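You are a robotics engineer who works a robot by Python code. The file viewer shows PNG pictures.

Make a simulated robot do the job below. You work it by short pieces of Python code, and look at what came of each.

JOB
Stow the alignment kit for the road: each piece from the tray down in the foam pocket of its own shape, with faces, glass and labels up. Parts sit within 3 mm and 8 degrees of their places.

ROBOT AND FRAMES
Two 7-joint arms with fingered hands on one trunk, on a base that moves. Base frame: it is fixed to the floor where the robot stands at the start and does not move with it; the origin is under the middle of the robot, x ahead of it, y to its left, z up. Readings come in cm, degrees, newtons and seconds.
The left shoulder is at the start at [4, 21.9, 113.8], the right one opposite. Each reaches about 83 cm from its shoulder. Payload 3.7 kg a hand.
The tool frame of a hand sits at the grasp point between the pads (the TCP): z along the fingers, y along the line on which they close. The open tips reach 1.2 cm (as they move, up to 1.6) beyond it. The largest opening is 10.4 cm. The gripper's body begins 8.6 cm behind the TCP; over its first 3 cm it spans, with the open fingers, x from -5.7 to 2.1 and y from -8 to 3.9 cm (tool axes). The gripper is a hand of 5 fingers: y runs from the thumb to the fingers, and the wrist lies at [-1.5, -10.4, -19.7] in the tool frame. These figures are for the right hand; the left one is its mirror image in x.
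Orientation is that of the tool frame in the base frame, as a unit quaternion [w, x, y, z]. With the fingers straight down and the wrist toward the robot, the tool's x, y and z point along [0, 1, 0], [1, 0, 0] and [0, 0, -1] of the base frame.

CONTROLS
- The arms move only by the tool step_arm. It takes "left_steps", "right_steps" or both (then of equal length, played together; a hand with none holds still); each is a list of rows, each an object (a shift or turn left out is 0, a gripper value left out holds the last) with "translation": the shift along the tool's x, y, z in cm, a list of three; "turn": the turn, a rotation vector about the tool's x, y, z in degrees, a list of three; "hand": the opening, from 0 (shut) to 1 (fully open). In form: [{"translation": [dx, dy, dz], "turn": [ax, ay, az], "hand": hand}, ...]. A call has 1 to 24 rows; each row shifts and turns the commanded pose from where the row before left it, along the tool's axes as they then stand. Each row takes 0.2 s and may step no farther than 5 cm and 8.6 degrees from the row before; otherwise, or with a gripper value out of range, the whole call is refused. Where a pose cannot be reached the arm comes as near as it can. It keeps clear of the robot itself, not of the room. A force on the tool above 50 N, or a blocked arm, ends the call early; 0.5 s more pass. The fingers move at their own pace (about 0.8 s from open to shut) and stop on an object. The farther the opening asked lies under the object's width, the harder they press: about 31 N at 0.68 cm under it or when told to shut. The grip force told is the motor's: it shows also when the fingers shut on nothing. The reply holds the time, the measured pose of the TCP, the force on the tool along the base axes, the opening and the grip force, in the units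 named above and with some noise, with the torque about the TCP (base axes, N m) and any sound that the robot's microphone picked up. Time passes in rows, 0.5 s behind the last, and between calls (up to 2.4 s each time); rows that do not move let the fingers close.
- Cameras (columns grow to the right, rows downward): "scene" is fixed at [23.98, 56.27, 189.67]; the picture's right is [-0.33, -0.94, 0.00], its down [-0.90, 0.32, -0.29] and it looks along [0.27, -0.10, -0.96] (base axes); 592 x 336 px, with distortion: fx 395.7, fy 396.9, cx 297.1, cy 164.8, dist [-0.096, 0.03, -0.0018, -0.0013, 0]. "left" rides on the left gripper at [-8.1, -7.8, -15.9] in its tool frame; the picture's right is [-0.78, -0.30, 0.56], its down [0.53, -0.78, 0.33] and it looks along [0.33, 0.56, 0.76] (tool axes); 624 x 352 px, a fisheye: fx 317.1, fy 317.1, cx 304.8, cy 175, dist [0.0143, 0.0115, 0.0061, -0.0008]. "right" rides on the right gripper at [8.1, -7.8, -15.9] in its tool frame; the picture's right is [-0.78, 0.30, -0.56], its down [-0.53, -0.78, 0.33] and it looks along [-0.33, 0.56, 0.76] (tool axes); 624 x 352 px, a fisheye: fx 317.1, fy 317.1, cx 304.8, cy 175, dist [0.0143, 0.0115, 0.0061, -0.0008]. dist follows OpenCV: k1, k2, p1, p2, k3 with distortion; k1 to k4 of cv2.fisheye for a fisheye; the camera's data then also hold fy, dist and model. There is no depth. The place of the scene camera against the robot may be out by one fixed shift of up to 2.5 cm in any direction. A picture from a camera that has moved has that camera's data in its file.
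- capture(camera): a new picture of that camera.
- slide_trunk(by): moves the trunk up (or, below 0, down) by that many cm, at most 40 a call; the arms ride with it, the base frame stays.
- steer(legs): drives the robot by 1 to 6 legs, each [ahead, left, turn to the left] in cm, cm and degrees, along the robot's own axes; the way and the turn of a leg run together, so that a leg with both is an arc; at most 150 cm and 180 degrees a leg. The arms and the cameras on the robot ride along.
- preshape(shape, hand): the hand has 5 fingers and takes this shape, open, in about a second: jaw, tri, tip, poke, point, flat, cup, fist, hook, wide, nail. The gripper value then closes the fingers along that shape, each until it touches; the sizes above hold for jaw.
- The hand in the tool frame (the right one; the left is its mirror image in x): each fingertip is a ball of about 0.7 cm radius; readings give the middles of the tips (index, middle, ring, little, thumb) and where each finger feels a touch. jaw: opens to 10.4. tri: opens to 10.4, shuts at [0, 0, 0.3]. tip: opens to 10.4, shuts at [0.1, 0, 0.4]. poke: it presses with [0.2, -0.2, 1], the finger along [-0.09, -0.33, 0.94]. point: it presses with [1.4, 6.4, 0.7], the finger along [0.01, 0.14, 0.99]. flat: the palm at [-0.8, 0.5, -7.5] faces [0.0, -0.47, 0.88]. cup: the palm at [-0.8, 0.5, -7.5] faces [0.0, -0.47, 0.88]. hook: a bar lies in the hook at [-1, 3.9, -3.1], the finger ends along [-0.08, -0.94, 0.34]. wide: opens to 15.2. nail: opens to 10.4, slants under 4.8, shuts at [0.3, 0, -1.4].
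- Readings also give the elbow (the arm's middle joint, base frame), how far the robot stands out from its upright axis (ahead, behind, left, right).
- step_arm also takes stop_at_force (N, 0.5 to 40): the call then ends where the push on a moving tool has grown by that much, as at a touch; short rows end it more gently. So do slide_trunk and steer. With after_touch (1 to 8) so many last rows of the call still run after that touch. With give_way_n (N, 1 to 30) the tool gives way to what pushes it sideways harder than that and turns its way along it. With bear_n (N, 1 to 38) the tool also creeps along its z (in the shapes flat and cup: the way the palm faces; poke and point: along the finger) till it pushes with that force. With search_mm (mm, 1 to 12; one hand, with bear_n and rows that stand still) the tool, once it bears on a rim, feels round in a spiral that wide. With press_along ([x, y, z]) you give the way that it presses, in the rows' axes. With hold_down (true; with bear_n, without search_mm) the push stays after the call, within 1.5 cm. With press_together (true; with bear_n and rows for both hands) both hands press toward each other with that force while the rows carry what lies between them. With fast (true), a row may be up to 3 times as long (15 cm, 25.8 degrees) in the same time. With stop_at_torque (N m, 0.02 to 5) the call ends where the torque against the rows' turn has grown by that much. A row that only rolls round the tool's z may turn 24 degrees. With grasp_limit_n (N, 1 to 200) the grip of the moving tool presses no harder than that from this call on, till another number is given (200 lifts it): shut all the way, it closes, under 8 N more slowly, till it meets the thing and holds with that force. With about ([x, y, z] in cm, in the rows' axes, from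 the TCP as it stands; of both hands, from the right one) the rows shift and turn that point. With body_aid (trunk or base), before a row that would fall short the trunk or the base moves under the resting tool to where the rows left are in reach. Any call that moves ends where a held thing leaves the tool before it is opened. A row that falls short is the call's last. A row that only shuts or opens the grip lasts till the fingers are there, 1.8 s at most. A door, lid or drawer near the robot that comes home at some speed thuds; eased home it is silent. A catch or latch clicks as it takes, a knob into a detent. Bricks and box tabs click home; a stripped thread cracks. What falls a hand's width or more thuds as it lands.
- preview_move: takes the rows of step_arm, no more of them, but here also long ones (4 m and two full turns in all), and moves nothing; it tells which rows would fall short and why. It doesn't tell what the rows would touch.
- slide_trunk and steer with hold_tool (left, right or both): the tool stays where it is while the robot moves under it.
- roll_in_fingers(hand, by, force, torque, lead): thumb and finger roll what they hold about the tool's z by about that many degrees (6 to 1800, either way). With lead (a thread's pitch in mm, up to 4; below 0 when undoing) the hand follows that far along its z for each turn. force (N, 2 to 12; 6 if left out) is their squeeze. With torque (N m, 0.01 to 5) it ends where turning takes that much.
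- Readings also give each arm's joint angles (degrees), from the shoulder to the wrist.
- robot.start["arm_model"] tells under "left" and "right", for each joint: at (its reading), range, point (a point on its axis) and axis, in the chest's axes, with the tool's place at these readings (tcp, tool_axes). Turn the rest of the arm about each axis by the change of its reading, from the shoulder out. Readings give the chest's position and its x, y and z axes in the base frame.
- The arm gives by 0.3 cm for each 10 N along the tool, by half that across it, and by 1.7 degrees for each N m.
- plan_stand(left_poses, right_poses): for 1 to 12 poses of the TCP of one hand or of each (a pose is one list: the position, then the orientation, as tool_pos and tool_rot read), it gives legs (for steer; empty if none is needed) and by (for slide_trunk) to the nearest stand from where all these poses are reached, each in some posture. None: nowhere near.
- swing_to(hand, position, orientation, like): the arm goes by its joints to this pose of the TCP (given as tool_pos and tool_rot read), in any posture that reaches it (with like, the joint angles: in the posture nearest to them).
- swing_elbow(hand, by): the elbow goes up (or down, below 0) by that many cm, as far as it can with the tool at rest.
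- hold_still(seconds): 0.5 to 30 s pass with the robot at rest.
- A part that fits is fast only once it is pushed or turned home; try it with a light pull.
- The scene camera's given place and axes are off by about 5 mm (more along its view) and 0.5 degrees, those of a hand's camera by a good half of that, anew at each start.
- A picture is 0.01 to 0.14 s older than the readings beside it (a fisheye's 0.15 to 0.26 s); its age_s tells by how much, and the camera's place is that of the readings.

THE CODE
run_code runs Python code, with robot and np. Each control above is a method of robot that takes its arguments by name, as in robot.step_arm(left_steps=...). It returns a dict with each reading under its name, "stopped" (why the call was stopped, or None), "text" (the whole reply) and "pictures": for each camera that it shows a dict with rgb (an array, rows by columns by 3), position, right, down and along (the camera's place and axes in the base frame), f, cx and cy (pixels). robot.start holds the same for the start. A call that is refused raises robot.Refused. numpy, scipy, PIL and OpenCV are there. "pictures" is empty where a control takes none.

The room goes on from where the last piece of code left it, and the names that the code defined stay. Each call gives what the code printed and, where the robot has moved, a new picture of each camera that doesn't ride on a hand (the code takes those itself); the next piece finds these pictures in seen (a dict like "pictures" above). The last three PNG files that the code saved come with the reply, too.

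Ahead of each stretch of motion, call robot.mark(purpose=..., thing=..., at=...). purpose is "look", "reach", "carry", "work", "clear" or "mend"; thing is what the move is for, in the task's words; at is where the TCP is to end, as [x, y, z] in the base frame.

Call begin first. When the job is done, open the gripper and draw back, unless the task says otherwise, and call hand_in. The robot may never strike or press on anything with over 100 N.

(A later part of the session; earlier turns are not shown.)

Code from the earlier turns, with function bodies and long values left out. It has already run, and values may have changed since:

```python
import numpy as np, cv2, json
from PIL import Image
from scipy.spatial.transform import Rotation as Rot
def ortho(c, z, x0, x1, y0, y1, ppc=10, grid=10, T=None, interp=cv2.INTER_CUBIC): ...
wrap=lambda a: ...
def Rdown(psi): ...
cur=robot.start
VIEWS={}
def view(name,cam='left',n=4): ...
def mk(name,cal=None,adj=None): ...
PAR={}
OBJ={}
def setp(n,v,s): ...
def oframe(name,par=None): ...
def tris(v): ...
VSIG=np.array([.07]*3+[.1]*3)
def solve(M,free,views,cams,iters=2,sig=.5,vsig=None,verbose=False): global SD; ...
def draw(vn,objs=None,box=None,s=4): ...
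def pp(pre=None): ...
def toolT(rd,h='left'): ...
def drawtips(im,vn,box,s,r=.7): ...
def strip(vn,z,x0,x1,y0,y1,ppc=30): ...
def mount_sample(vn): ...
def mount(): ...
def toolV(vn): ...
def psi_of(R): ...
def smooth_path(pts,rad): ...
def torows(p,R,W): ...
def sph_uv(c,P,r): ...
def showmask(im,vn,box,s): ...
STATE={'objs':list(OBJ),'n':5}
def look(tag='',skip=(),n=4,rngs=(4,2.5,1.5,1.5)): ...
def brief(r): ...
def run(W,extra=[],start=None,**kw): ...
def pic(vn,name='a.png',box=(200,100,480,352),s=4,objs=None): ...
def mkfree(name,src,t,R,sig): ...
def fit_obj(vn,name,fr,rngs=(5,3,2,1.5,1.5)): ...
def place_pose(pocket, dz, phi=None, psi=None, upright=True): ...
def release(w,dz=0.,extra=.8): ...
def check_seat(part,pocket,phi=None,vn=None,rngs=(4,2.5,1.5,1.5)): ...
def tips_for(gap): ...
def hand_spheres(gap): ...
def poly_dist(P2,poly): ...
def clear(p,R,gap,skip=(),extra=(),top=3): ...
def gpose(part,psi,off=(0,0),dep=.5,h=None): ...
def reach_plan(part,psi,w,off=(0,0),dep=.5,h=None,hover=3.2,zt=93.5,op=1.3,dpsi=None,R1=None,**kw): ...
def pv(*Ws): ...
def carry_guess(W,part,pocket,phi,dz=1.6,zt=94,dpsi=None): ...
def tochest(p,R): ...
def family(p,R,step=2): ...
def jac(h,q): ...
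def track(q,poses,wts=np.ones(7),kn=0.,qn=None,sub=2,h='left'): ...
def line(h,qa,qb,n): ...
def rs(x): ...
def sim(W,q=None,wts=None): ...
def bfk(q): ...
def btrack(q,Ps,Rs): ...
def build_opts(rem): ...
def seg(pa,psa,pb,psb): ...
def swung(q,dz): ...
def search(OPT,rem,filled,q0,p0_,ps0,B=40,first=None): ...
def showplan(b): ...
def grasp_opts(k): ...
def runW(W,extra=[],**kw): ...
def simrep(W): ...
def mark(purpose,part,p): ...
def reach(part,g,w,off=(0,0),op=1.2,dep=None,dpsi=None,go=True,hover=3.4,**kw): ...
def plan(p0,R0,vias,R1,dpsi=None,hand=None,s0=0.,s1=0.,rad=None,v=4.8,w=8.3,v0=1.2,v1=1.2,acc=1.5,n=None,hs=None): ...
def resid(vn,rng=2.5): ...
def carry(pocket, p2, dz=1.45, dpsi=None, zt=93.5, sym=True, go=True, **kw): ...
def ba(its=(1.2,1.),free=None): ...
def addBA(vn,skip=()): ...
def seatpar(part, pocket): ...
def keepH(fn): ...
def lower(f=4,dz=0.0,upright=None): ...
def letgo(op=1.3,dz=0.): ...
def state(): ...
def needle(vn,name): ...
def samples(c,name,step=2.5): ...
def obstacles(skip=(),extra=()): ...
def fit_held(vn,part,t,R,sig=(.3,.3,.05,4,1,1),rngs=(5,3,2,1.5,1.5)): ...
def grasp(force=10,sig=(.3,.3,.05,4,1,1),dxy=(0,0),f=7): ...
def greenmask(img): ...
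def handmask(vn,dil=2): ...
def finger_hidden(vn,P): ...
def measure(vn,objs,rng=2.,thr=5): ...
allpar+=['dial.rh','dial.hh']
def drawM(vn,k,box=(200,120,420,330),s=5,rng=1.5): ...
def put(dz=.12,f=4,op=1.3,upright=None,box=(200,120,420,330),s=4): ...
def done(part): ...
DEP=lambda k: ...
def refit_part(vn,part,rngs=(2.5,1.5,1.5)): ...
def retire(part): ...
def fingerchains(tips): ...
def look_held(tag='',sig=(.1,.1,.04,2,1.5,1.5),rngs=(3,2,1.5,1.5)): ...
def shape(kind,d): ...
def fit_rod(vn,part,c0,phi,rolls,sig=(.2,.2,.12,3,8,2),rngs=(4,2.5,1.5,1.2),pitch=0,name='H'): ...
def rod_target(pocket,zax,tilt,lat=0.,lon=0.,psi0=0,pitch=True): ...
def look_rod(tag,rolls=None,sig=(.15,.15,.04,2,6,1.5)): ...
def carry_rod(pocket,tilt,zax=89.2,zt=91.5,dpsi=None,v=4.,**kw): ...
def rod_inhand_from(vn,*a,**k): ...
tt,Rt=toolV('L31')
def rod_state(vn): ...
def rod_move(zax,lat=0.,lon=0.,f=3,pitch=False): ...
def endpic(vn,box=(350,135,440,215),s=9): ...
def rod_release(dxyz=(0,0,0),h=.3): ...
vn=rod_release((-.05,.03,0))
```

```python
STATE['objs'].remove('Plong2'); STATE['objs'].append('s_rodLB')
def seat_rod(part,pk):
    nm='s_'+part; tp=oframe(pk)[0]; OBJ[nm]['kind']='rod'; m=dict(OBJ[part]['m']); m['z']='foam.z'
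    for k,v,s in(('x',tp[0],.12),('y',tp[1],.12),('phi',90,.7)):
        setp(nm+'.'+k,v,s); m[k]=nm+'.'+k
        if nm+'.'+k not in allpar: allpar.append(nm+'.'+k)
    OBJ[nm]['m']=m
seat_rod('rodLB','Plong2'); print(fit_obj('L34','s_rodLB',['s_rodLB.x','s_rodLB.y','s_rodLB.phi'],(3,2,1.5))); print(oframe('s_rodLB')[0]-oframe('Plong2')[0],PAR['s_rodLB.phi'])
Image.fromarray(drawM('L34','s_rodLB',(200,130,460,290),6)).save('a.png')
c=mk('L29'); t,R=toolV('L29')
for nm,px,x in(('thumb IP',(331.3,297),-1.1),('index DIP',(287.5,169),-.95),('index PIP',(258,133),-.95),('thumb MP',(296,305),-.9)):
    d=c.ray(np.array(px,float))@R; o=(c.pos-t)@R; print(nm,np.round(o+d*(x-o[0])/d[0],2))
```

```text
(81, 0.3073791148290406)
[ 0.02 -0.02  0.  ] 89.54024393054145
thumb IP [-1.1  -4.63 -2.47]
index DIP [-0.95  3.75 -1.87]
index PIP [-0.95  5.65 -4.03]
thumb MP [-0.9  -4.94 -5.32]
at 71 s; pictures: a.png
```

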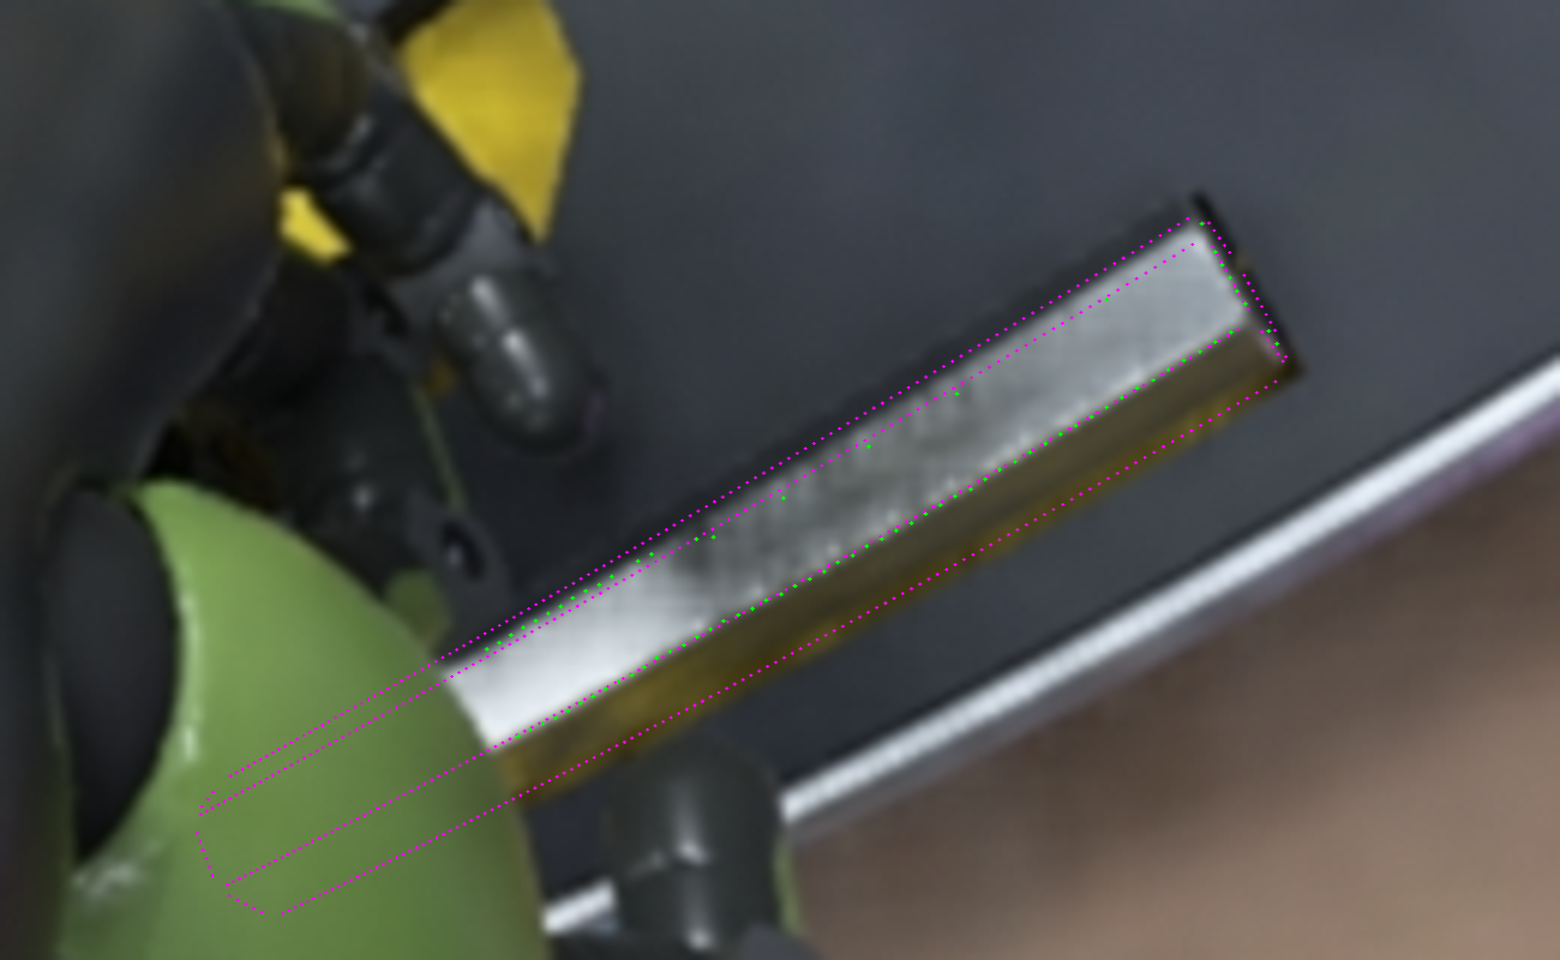

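```python
def xprofile(vn,y0,y1,z=88.5,x0=5.8,x1=10.2,ppc=150,H=160,gam=.55):
    c=mk(vn); xs=np.arange(x0,x1,1/ppc); ys=np.linspace(y0,y1,H); X,Y=np.meshgrid(xs,ys); uv=c.proj(np.stack([X,Y,np.full_like(X,z)],-1)).astype(np.float32)
    im=cv2.remap(c.img,uv[...,0],uv[...,1],cv2.INTER_CUBIC); return xs,im,c
rows=[]
for v in('L32','L33','L34'):
    xs,im,c=xprofile(v,52,58.5,ppc=300,H=300); g=np.clip((np.maximum(im,0)/255)**.55*255,0,255).astype(np.uint8).copy()
    for x in np.arange(6,10.2,.5): cv2.line(g,(int((x-5.8)*300),0),(int((x-5.8)*300),14),(255,0,0),1); cv2.putText(g,'%.1f'%x,(int((x-5.8)*300)-12,30),0,.5,(255,0,0),1)
    rows.append(g); pr=im[50:200].mean(0); lum=np.log(pr@[.3,.59,.11]+8); yel=np.log((pr[:,0]+pr[:,1]+16)/(2*pr[:,2]+16)); d=np.hypot(np.gradient(lum),np.gradient(yel))*300
    from scipy.signal import find_peaks
    from scipy.ndimage import gaussian_filter1d
    d=gaussian_filter1d(d,4); pk,_=find_peaks(d,height=.5,distance=20); print(v,'cam',c.pos,[(round(xs[i],2),round(d[i],1)) for i in pk])
Image.fromarray(np.vstack(rows)).save('a.png')
def edges_at(c,x,z,ro,r=.88,zp=88.5):
    a=np.radians(np.arange(0,360,60)-ro); P=np.c_[x+r*np.cos(a),z+r*np.sin(a)]; return np.round((c.pos[0]+(P[:,0]-c.pos[0])*(zp-c.pos[2])/(P[:,1]-c.pos[2]))[:4],2)
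print('L33 held',edges_at(mk('L33'),7.95,88.99,-7))
c=mk('L34'); print('slot edges',[round(c.pos[0]+(x-c.pos[0])*(88.5-c.pos[2])/(87.84-c.pos[2]),2) for x in(7.85-1.01,7.85+1.01)])
for x,z,ro in((7.85,87.78,0),(7.98,87.78,0),(7.99,87.85,-10),(8.02,87.89,-20),(8.09,87.9,-28)): print(x,z,ro,edges_at(c,x,z,ro))
```

```text
L32 cam [  3.59  51.01 105.25] [(np.float64(5.82), np.float64(2.1)), (np.float64(6.62), np.float64(1.0)), (np.float64(6.73), np.float64(5.4)), (np.float64(6.9), np.float64(0.5)), (np.float64(7.2), np.float64(6.6)), (np.float64(7.58), np.float64(1.1)), (np.float64(7.9), np.float64(0.5)), (np.float64(8.32), np.float64(6.7)), (np.float64(8.62), np.float64(0.5))]
L33 cam [  4.04  51.01 105.13] [(np.float64(5.83), np.float64(3.2)), (np.float64(6.74), np.float64(5.8)), (np.float64(7.13), np.float64(5.1)), (np.float64(7.62), np.float64(7.5)), (np.float64(7.98), np.float64(0.9)), (np.float64(8.73), np.float64(7.1))]
L34 cam [  3.85  51.02 105.24] [(np.float64(5.81), np.float64(3.3)), (np.float64(6.75), np.float64(5.7)), (np.float64(6.91), np.float64(3.7)), (np.float64(7.38), np.float64(6.9)), (np.float64(7.55), np.float64(1.4)), (np.float64(7.77), np.float64(0.6)), (np.float64(8.45), np.float64(7.4)), (np.float64(8.71), np.float64(1.8))]
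L33 held [9.   8.65 7.68 7.15]
slot edges [np.float64(6.73), np.float64(8.67)]
7.85 87.78 0 [8.53 8.3  7.42 6.84]
7.98 87.78 0 [8.65 8.43 7.55 6.97]
7.99 87.85 -10 [8.71 8.34 7.43 6.97]
8.02 87.89 -20 [8.76 8.24 7.34 7.02]
8.09 87.9 -28 [8.81 8.19 7.32 7.12]
at 71 s; pictures: a.png
```

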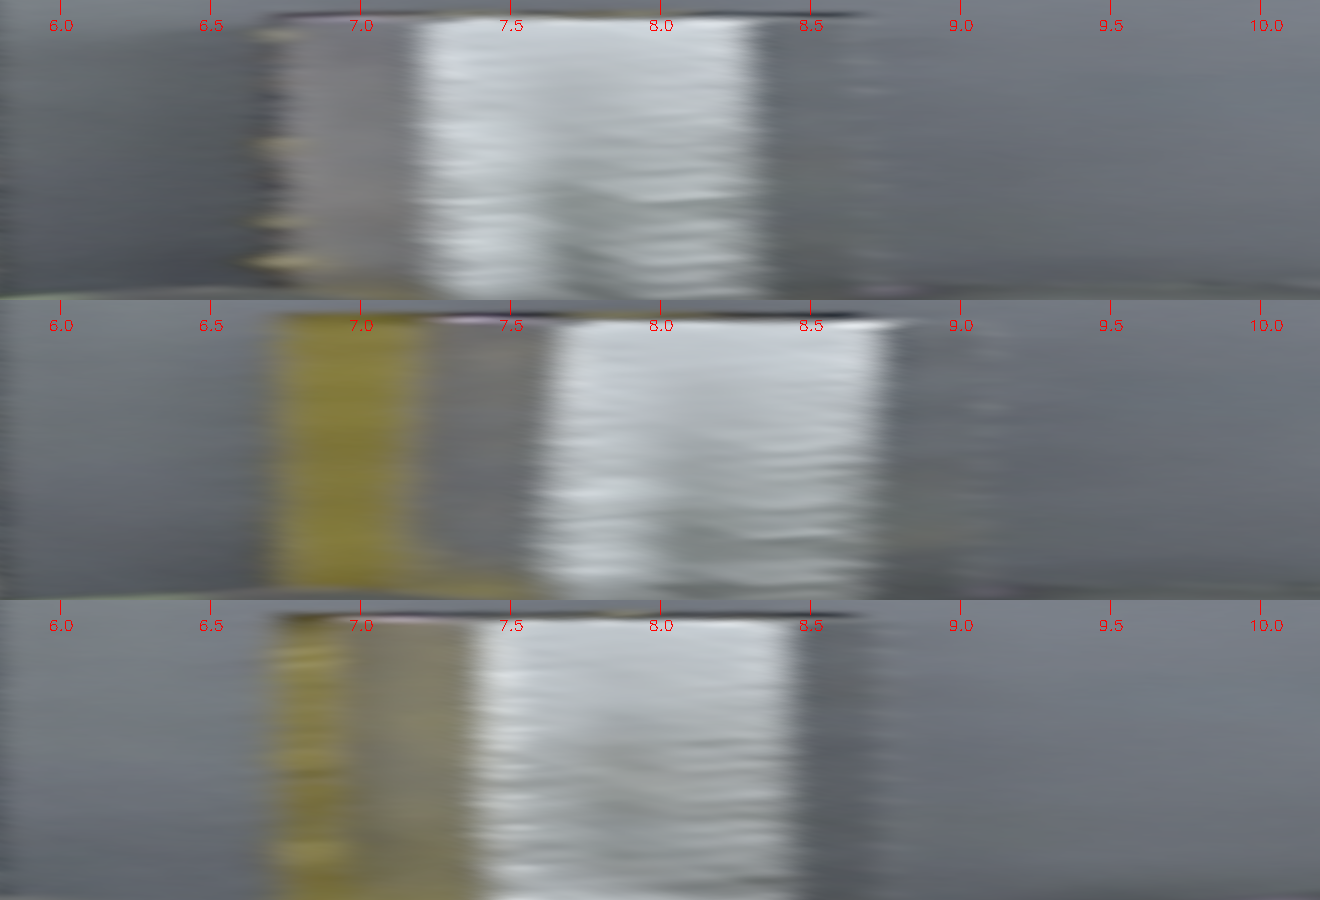

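```python
def nail_tips(gap):
    y=gap/2+.75; z=float(np.interp(gap,[4.8,6.5],[-1.45,.3])); return [[-.22,y,z],[.9,-.4,-4.6],[0,0,0],[0,0,0],[-.22 if z<0 else 0,-y,z]]
_fc=fingerchains
def fingerchains(tips):
    if tips[1][2]>-3: return _fc(tips)
    f=np.array(tips[0]); g=np.array(tips[4]); mid=[(np.array([.9,-.4,-4.6]),.75),(np.array([.9,.5,-3.4]),.8),(np.array([.9,2.7,-3.9]),.95),(np.array([.9,3.6,-7.]),1.)]
    if f[2]>-.6:
        o=_fc([tips[0],[.9,f[1],.35],0,0,tips[4]]); return [o[0],mid,o[2]]
    return [[(f,.72),(f+[0,1.55,-.75],.8),(f+[0,3.2,-2.7],.95),(np.array([f[0],3.9,-7.5]),1.)],mid,[(g,.75),(g+[0,-2.4,-1.0],.95),(np.array([0,g[1]-2.4,-5.2]),1.4),(np.array([-.3,-3.3,-7.6]),1.5)]]
_tf=tips_for
def tips_for(gap): return nail_tips(gap) if cur['left_shape']=='nail' else _tf(gap)
def nail_pose(part,g):
    t,Rp,d=oframe(part); Rg=Rdown(d['phi']+g); return np.r_[t[:2],PAR['tray.z']-.70]-Rg@[-.22,0,0],Rg
def reach_to(part,gp,Rg,h,hover,zt,dpsi=None,go=True,lift=None,**kw):
    p,R=STATE['pose']; hv_=gp+[0,0,hover]
    W=plan(p,R,[np.r_[p[:2],lift or zt],np.r_[hv_[:2],zt],hv_],Rg,dpsi=dpsi,hand=(STATE['hand'],h),s0=2.0,s1=1.,rad=[(2.5,4),(4,2.5)],v0=1.,**kw)
    print('rows',len(W),'psi %.1f'%psi_of(Rg),'clear',clear(gp,Rg,h*10.25,[part])); simrep(W+[(gp,Rg,None)])
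    if not pv(W,[(gp,Rg,None)] if len(W)<24 else []) or not go: return None
    mark('reach',part,gp); r=runW(W,extra=[{}] if len(W)!=24 else []); STATE['hand']=h
    vn=look('over '+part,skip=[part]); refit_part(vn,part); print('tips',r['left_fingertips']); return vn
gp,Rg=nail_pose('rodLA',-90); reach_to('rodLA',gp,Rg,.275,2.6,91.5,go=False)
for tl in(0,12,-12):
    R=Rdown(0)@Rot.from_rotvec([np.radians(tl),0,0]).as_matrix(); print(tl,clear(np.array([33.77,79.3,88.9])-R@[-.22,-.2,-1.25],R,3.2))
for k,g in(('rodSA',-180),('rodSB',0)):
    t,_,d=oframe(k); print(k,clear(np.r_[t[:2],86.75],Rdown(d['phi']+g),9.6,[k]))
```

```text
rows 17 psi -94.9 clear [('dialA', 1.71), ('mirror', 1.76), ('purple', 4.55)]
sim: min margin 9 (joint 4) end [ 48.  27. -38.  65.  74. -73. -54.]
preview 18 every row is in reach
0 [('bin', 1.03), ('rim', 9)]
12 [('bin', 0.55), ('rim', 9)]
-12 [('bin', 1.76), ('rim', 9)]
rodSA [('rim', 2.06), ('orange', 2.81), ('brA', 4.95)]
rodSB [('rim', 2.41), ('brB', 3.09), ('brA', 5.25)]
at 71 s; pictures: scene
```

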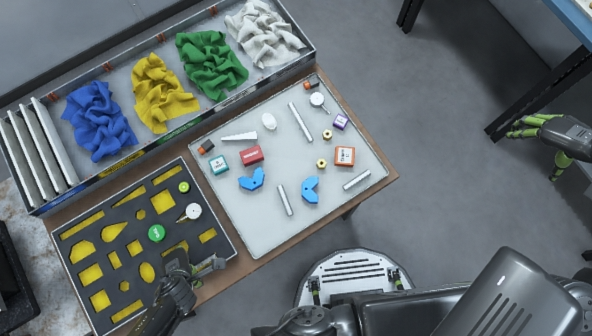

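```python
vn=reach_to('rodLA',gp,Rg,.275,2.6,91.)
if vn: pic(vn,'a.png',(180,0,624,352),3.2)
```

```text
rows 17 psi -94.9 clear [('dialA', 1.71), ('mirror', 1.76), ('purple', 4.55)]
sim: min margin 10 (joint 4) end [ 49.  28. -41.  65.  76. -71. -54.]
preview 18 every row is in reach
t 75.4 stopped None tcp [28.28 14.8  87.05] F [0.1, 0.1, -0.1] gap 2.85 grip 0.0 q [50.0, 29.3, -39.4, 68.0, 75.7, -74.4, -50.7]
L35 over rodLA fit 763 0.44 adj [-0.03 -0.01 -0.01  0.07 -0.18  0.02] tcp [28.1  14.69 87.11] psi -94.66 tilt [0.11 0.03]
refit rodLA 228 0.48 [ 0.01 -0.03 -0.52]
tips [[-0.2, 2.16, -1.37], [0.94, -0.32, -4.77], [2.41, -0.62, -5.59], [3.76, -0.85, -6.19], [-0.18, -2.25, -1.53]]
at 75 s; pictures: scene, a.png
```

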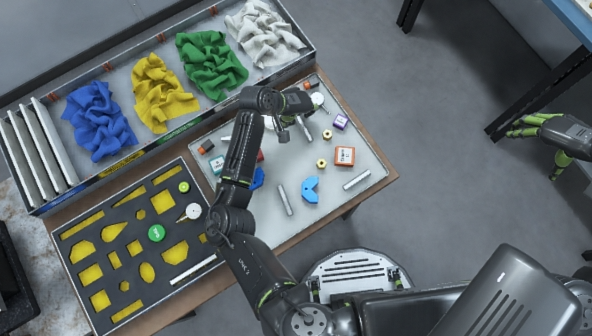

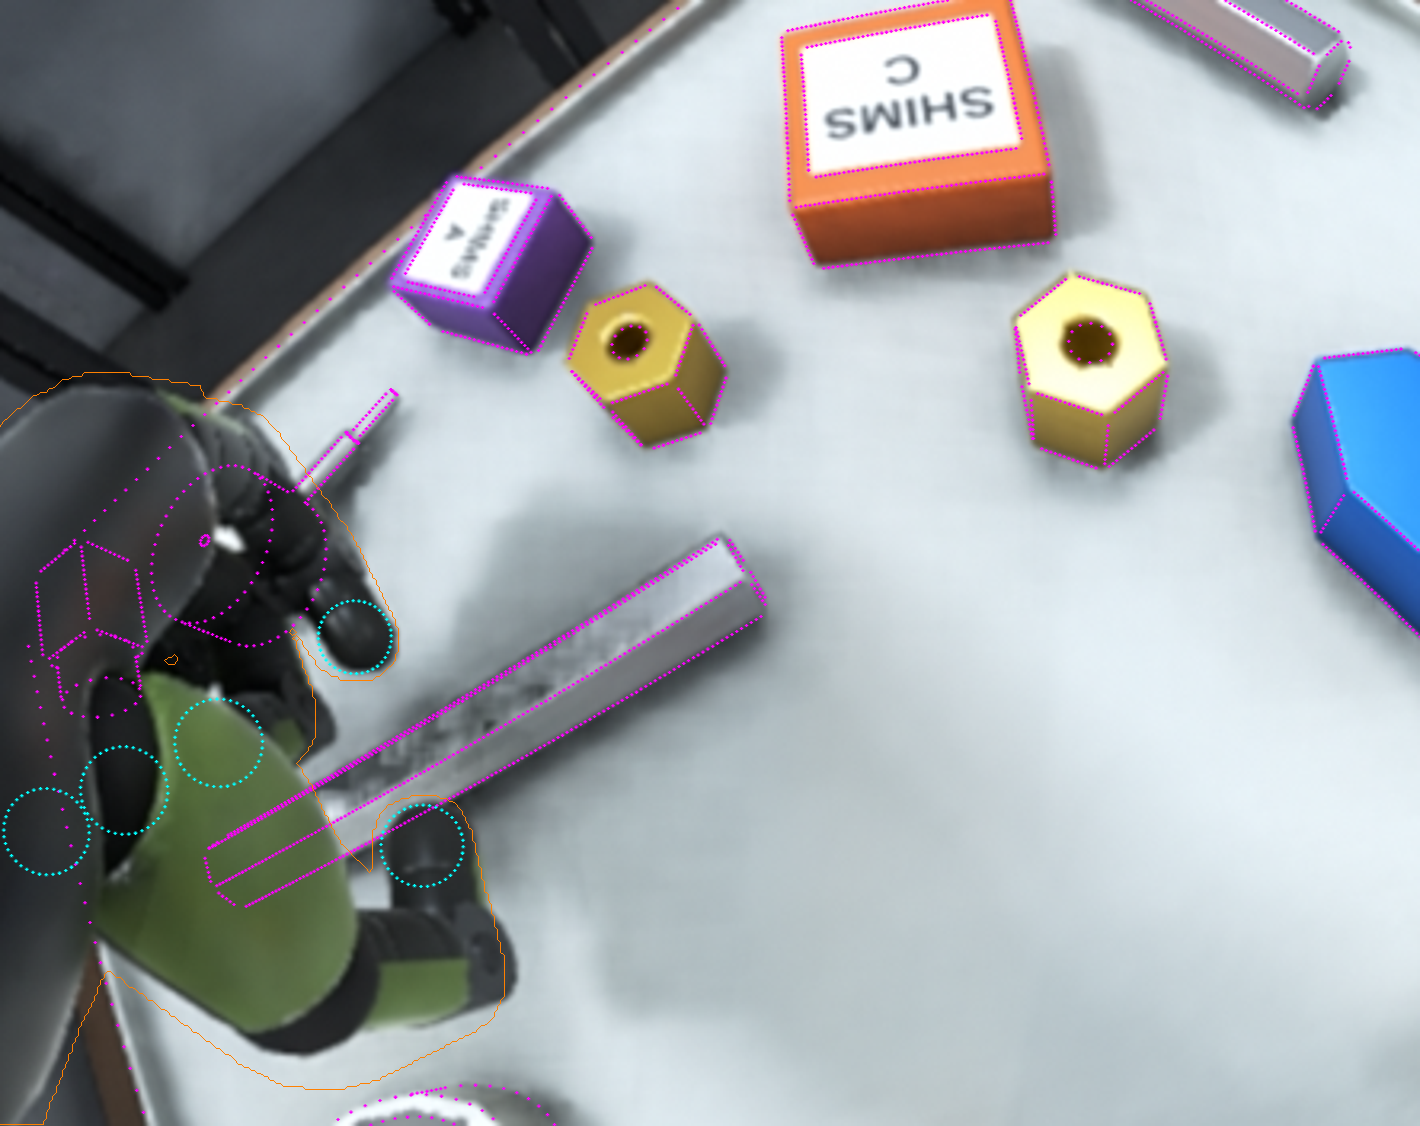

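```python
S3=view('S3','scene'); S3['objs']=list(STATE['objs']); S3['mask']=np.zeros((336,592),bool)
Image.fromarray(np.vstack([ortho(mk('S3'),88.2,4,25,46,68,45,0)[:,:],])).save('b.png')
addBA(vn); ba((1.5,1.2)); STATE['pose']=toolV(vn); pp(['rodLA','rodL','purple','nutA','nutB','nut','orange','rodSA','rodS','dialA'])
def nail_grasp(part,g,force=7):
    p,R=STATE['pose']; gp,Rg=nail_pose(part,g); print('correction',gp-p); top=gp[2]+.35; dz=p[2]-top
    r=run([(np.r_[gp[:2],top+z],Rg,None) for z in(dz*.7,dz*.35,dz*.1,0)],stop_at_force=4)
    vn=look('nail down',skip=[part]); p,R=STATE['pose']; print('off',gp-p)
    r=run([(np.r_[gp[:2],p[2]-.15],Rg,None)],extra=[{},{},{'hand':0.0},{}],bear_n=3,grasp_limit_n=force); print(r['left_fingertips'])
    vn=look('nail gripped',skip=[part]); t,Rp,d=oframe(part); fit_rod(vn,part,t+[0,0,.76],d['phi'],(0,),sig=(.3,.3,.05,3,3,.5)); STATE['objs'].remove(part); return vn
vn=nail_grasp('rodLA',-90)
Image.fromarray(drawtips(drawM(vn,'H',(180,100,480,352),4),vn,(180,100,480,352),4)).save('a.png')
```

```text
BA (24799, 0.19650582462066574) [-0.32 -0.22  0.   -0.11  0.45  0.37] tray 85.51 foam 87.02 +0.82
orange x=12.50 y=9.98 phi=-37.58 l=5.08 h=2.14 lab=4.23 lab2=3.71
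purple x=21.48 y=5.18 phi=29.16 l=3.27 h=2.14 lab=2.81 lab2=2.51
nutA x=20.25 y=10.51 phi=-83.46
nut r=1.38 h=2.11 ri=0.41
nutB x=14.09 y=16.54 phi=-1.94
rodLA x=27.59 y=14.67 phi=-5.13
rodL r=0.88 l=12.94
rodSA x=5.23 y=10.92 phi=90.84
rodS r=0.90 l=8.46
dialA x=30.73 y=7.05 phi=-170.63
correction [-0.29 -0.06 -2.29]
t 76.6 stopped None tcp [27.89 14.57 85.33] F [0.3, 0.4, 0.1] gap 2.85 grip 0.0 q [48.7, 28.5, -39.7, 66.6, 75.5, -72.9, -52.6]
L36 nail down fit 674 0.35 adj [ 0.01 -0.09  0.18  0.03  0.01  0.03] tcp [27.8  14.53 85.42] psi -95.19 tilt [-0.1   0.11]
off [ 0.01  0.12 -0.62]
t 79.1 stopped None tcp [27.9  14.73 84.71] F [1.0, 0.9, 3.4] gap 1.39 grip 7.0 q [48.2, 28.4, -39.6, 66.0, 75.5, -72.4, -53.4]
    left_mean force : [0.45, -0.4, 1.99]
    left_touch : [[-0.37, 1.11, -1.31], None, None, None, [-0.28, -0.87, -1.49]]
    right_mean force : [0.04, -0.05, 0.02]
[[-0.3, 1.36, -1.51], [0.8, -0.27, -5.55], [2.49, -0.7, -6.33], [3.65, -0.85, -6.82], [-0.37, -1.45, -1.45]]
L37 nail gripped fit 648 0.31 adj [-0.09  0.03 -0.12  0.01 -0.15  0.05] tcp [27.78 14.68 84.73] psi -95.12 tilt [-0.04  0.09]
  score 65 start 0 [27.58 14.81 86.28 -6.52  0.02  0.06]
  rod axis in tool [-0.21 -0.11 -1.55] sd [0.02 0.03 0.05 0.26 0.54 0.43]
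at 79 s; pictures: scene, b.png, a.png
```

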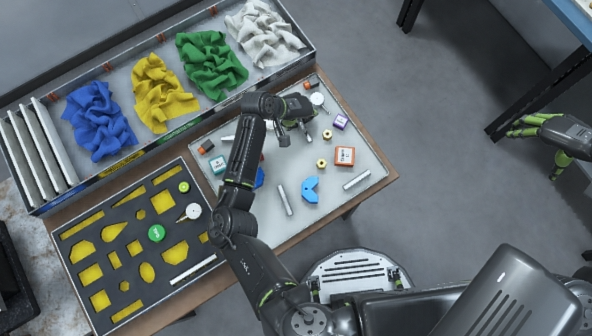

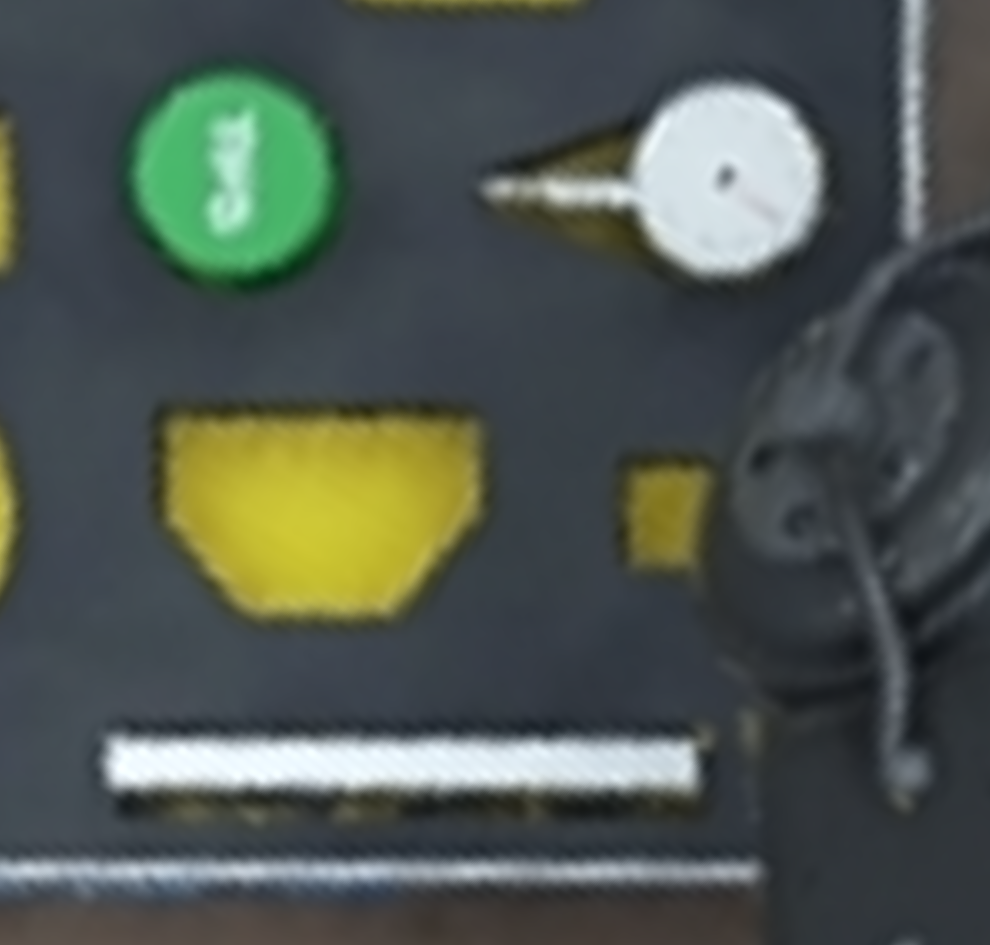

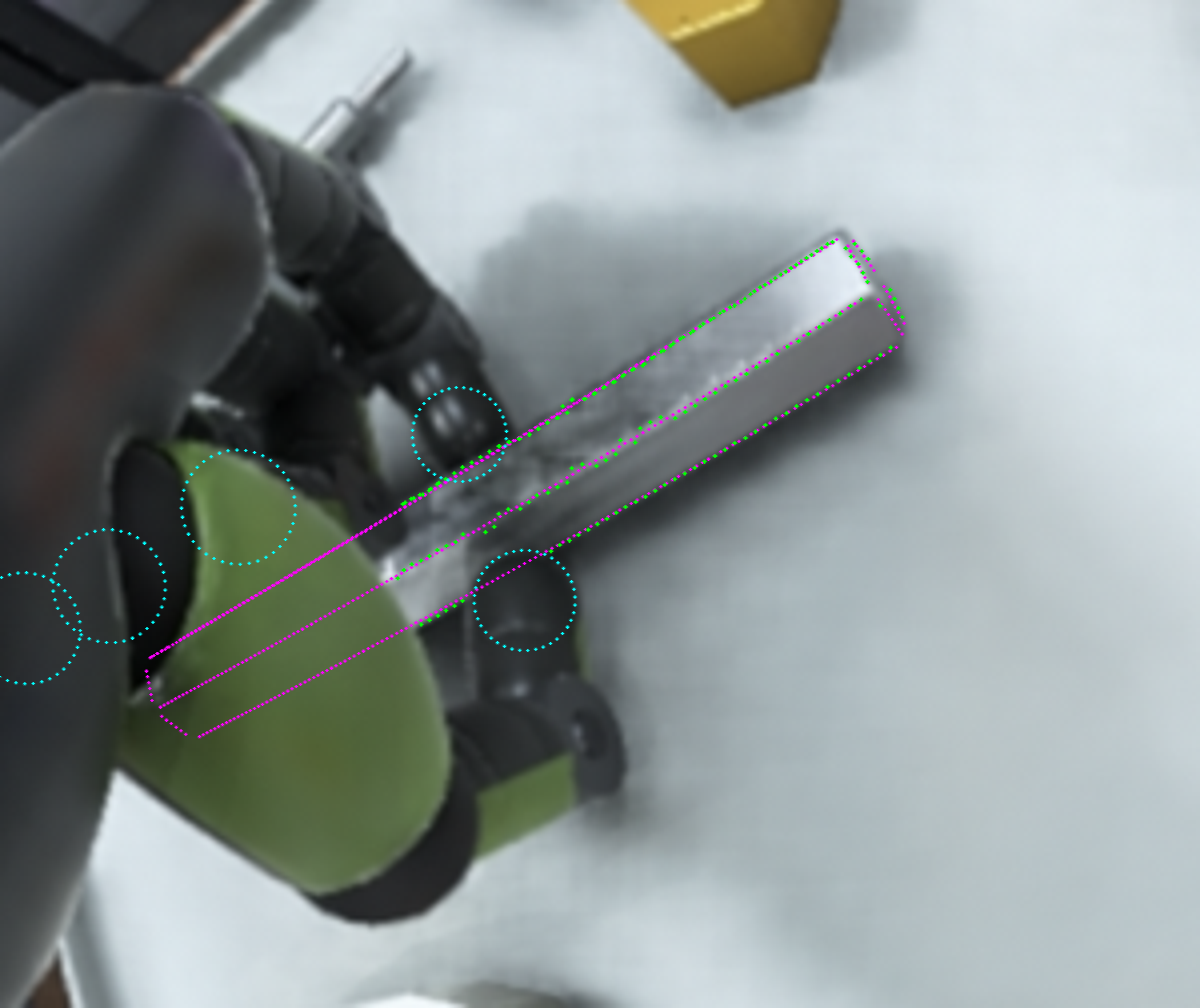

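```python
STATE['g'].update(w=1.76,part='rodLA'); STATE['pl']=dict(pocket='Plong1',phi=90,tilt=0)
def rod_lift(part,pk):
    p,R=STATE['pose']; mark('carry',part,oframe(pk)[0]+[0,0,.6]); ph=PAR['H.phi']
    r=run([(p+[0,0,z],R,None) for z in(.5,1.3,2.1,2.9,3.4,3.6)],extra=[{},{}]); print(r['left_fingertips'],r['left_moment'])
    vn=look('lifted'); tt,Rt=toolV(vn); T=[x for x in r.get('left_touch',[]) if x is not None]; zc=np.mean([x[2] for x in T]) if T else -1.3
    fit_rod(vn,part,tt+Rt@[STATE['inhand'][0][0]-.05,STATE['inhand'][0][1]-.1,zc-.03],ph,(-35,-25,-15,0,15,25),sig=(.2,.2,.05,3,8,1.)); return vn
vn=rod_lift('rodLA','Plong1')
Image.fromarray(drawtips(drawM(vn,'H',(180,100,480,352),5),vn,(180,100,480,352),5)).save('a.png')
```

```text
t 80.8 stopped None tcp [27.99 14.76 88.2 ] F [-0.6, -1.0, -2.2] gap 1.25 grip 7.2 q [50.4, 29.7, -39.0, 69.7, 75.8, -75.9, -49.6]
    left_mean force : [0.05, 0.25, -2.13]
    left_touch : [[-0.31, 0.89, -1.39], None, None, None, [-0.29, -0.89, -1.42]]
    right_mean force : [-0.19, 0.11, 0.32]
[[-0.42, 1.25, -1.34], [0.82, -0.15, -5.84], [2.47, -0.43, -6.47], [3.68, -0.41, -7.08], [-0.37, -1.45, -1.45]] [-0.02, 0.0, -0.01]
L38 lifted fit 803 0.38 adj [-0.08 -0.07 -0.16 -0.08  0.02  0.08] tcp [27.8  14.69 88.23] psi -95.16 tilt [-0.08  0.01]
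  score 102 start 25 [27.58 14.89 89.73 -6.8   7.08  1.62]
  score 102 start 15 [27.59 14.89 89.73 -6.76  6.96  1.51]
  score 100 start -35 [ 27.6   14.89  89.73  -5.92 -52.93   1.43]
  rod axis in tool [-0.24 -0.18 -1.5 ] sd [0.02 0.02 0.04 0.39 0.42 0.71]
at 81 s; pictures: scene, a.png
```

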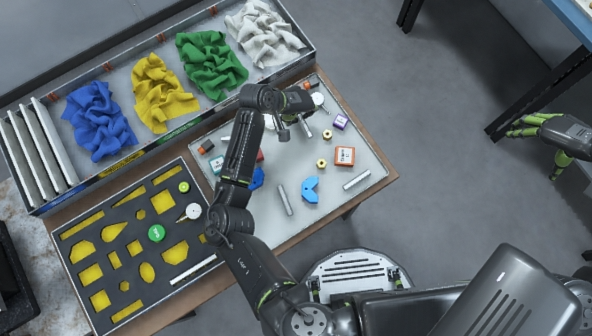

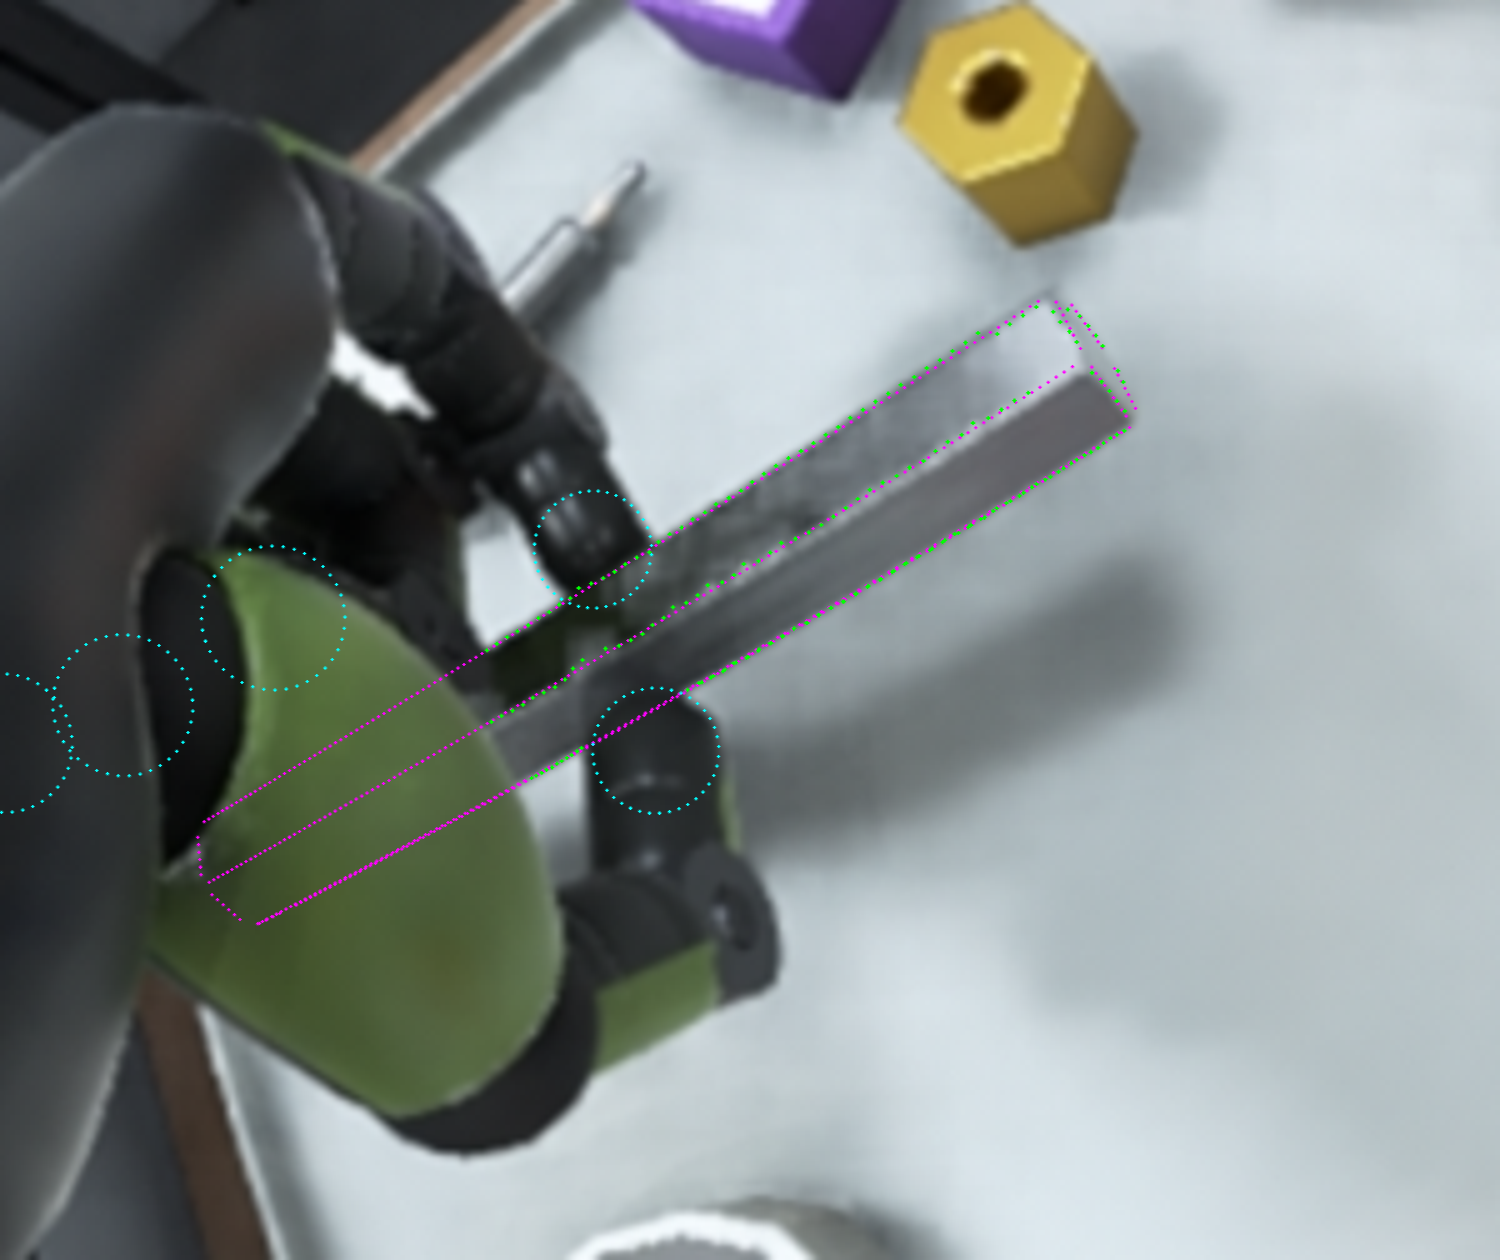

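```python
tt,Rt=toolV('L38'); fit_rod('L38','rodLA',tt+Rt@[-.22,-.1,-1.43],-6.5,(0,),sig=(.2,.2,.03,1,.3,.5),rngs=(1.5,1.2,1.2)); IH=STATE['inhand']
Image.fromarray(drawM('L38','H',(200,130,460,290),6)).save('b.png')
vn=carry_rod('Plong1',0,zax=89.3,zt=91.,v=4.2)
if vn:
    STATE['inhand']=IH; rod_state(vn); Image.fromarray(drawM(vn,'H',(200,110,460,330),5)).save('a.png'); pic(vn,'c.png',(180,0,624,352),2.5)
```

```text
score 78 start 0 [27.61 14.8  89.68 -6.4  -0.19  0.17]
  rod axis in tool [-0.2  -0.1  -1.44] sd [0.02 0.02 0.03 0.24 0.26 0.45]
rows 21 roll -0.19528834392844652
sim: min margin 31 (joint 5) end [ 12.  85. -37.  43. 126. -36. -33.]
preview 21 every row is in reach
t 86.1 stopped None tcp [33.86 79.5  87.57] F [-0.3, -0.8, -2.2] gap 1.04 grip 6.5 q [-6.1, 74.2, 9.4, 45.3, 91.8, -46.7, -25.6]
    left_mean force : [0.32, 0.17, -2.53]
    left_touch : [[-0.22, 0.72, -1.2], None, None, None, [-0.18, -0.95, -1.15]]
    right_mean force : [0.2, 0.21, 0.01]
[[-0.25, 1.24, -1.42], [0.82, -0.15, -5.84], [2.47, -0.43, -6.47], [3.68, -0.41, -7.08], [-0.37, -1.45, -1.45]]
L39 over Plong1 fit 307 0.33 adj [-0.05  0.05 -0.05  0.   -0.02 -0.21] tcp [33.66 79.53 87.53] psi 0.80 tilt [-0.19  0.01]
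  score 77 start 7 [33.7  79.35 88.98 89.84  6.51 -1.51]
  score 46 start -8 [ 33.81  79.34  88.98  89.94 -16.38  -2.45]
  score 40 start 0 [33.76 79.35 88.98 90.1  -4.18 -2.23]
  rod axis in tool [-0.18  0.03 -1.45] sd [0.02 0.02 0.04 0.52 0.48 1.01]
  axis off pocket [-0.08  0.1   1.96] dphi -0.08 roll 6.5 pitch -1.5
  rod (as held before) off pocket [-0.21  0.08  1.96] dphi -0.31 roll -0.0 pitch 0.1
at 86 s; pictures: scene, b.png, a.png, c.png
```

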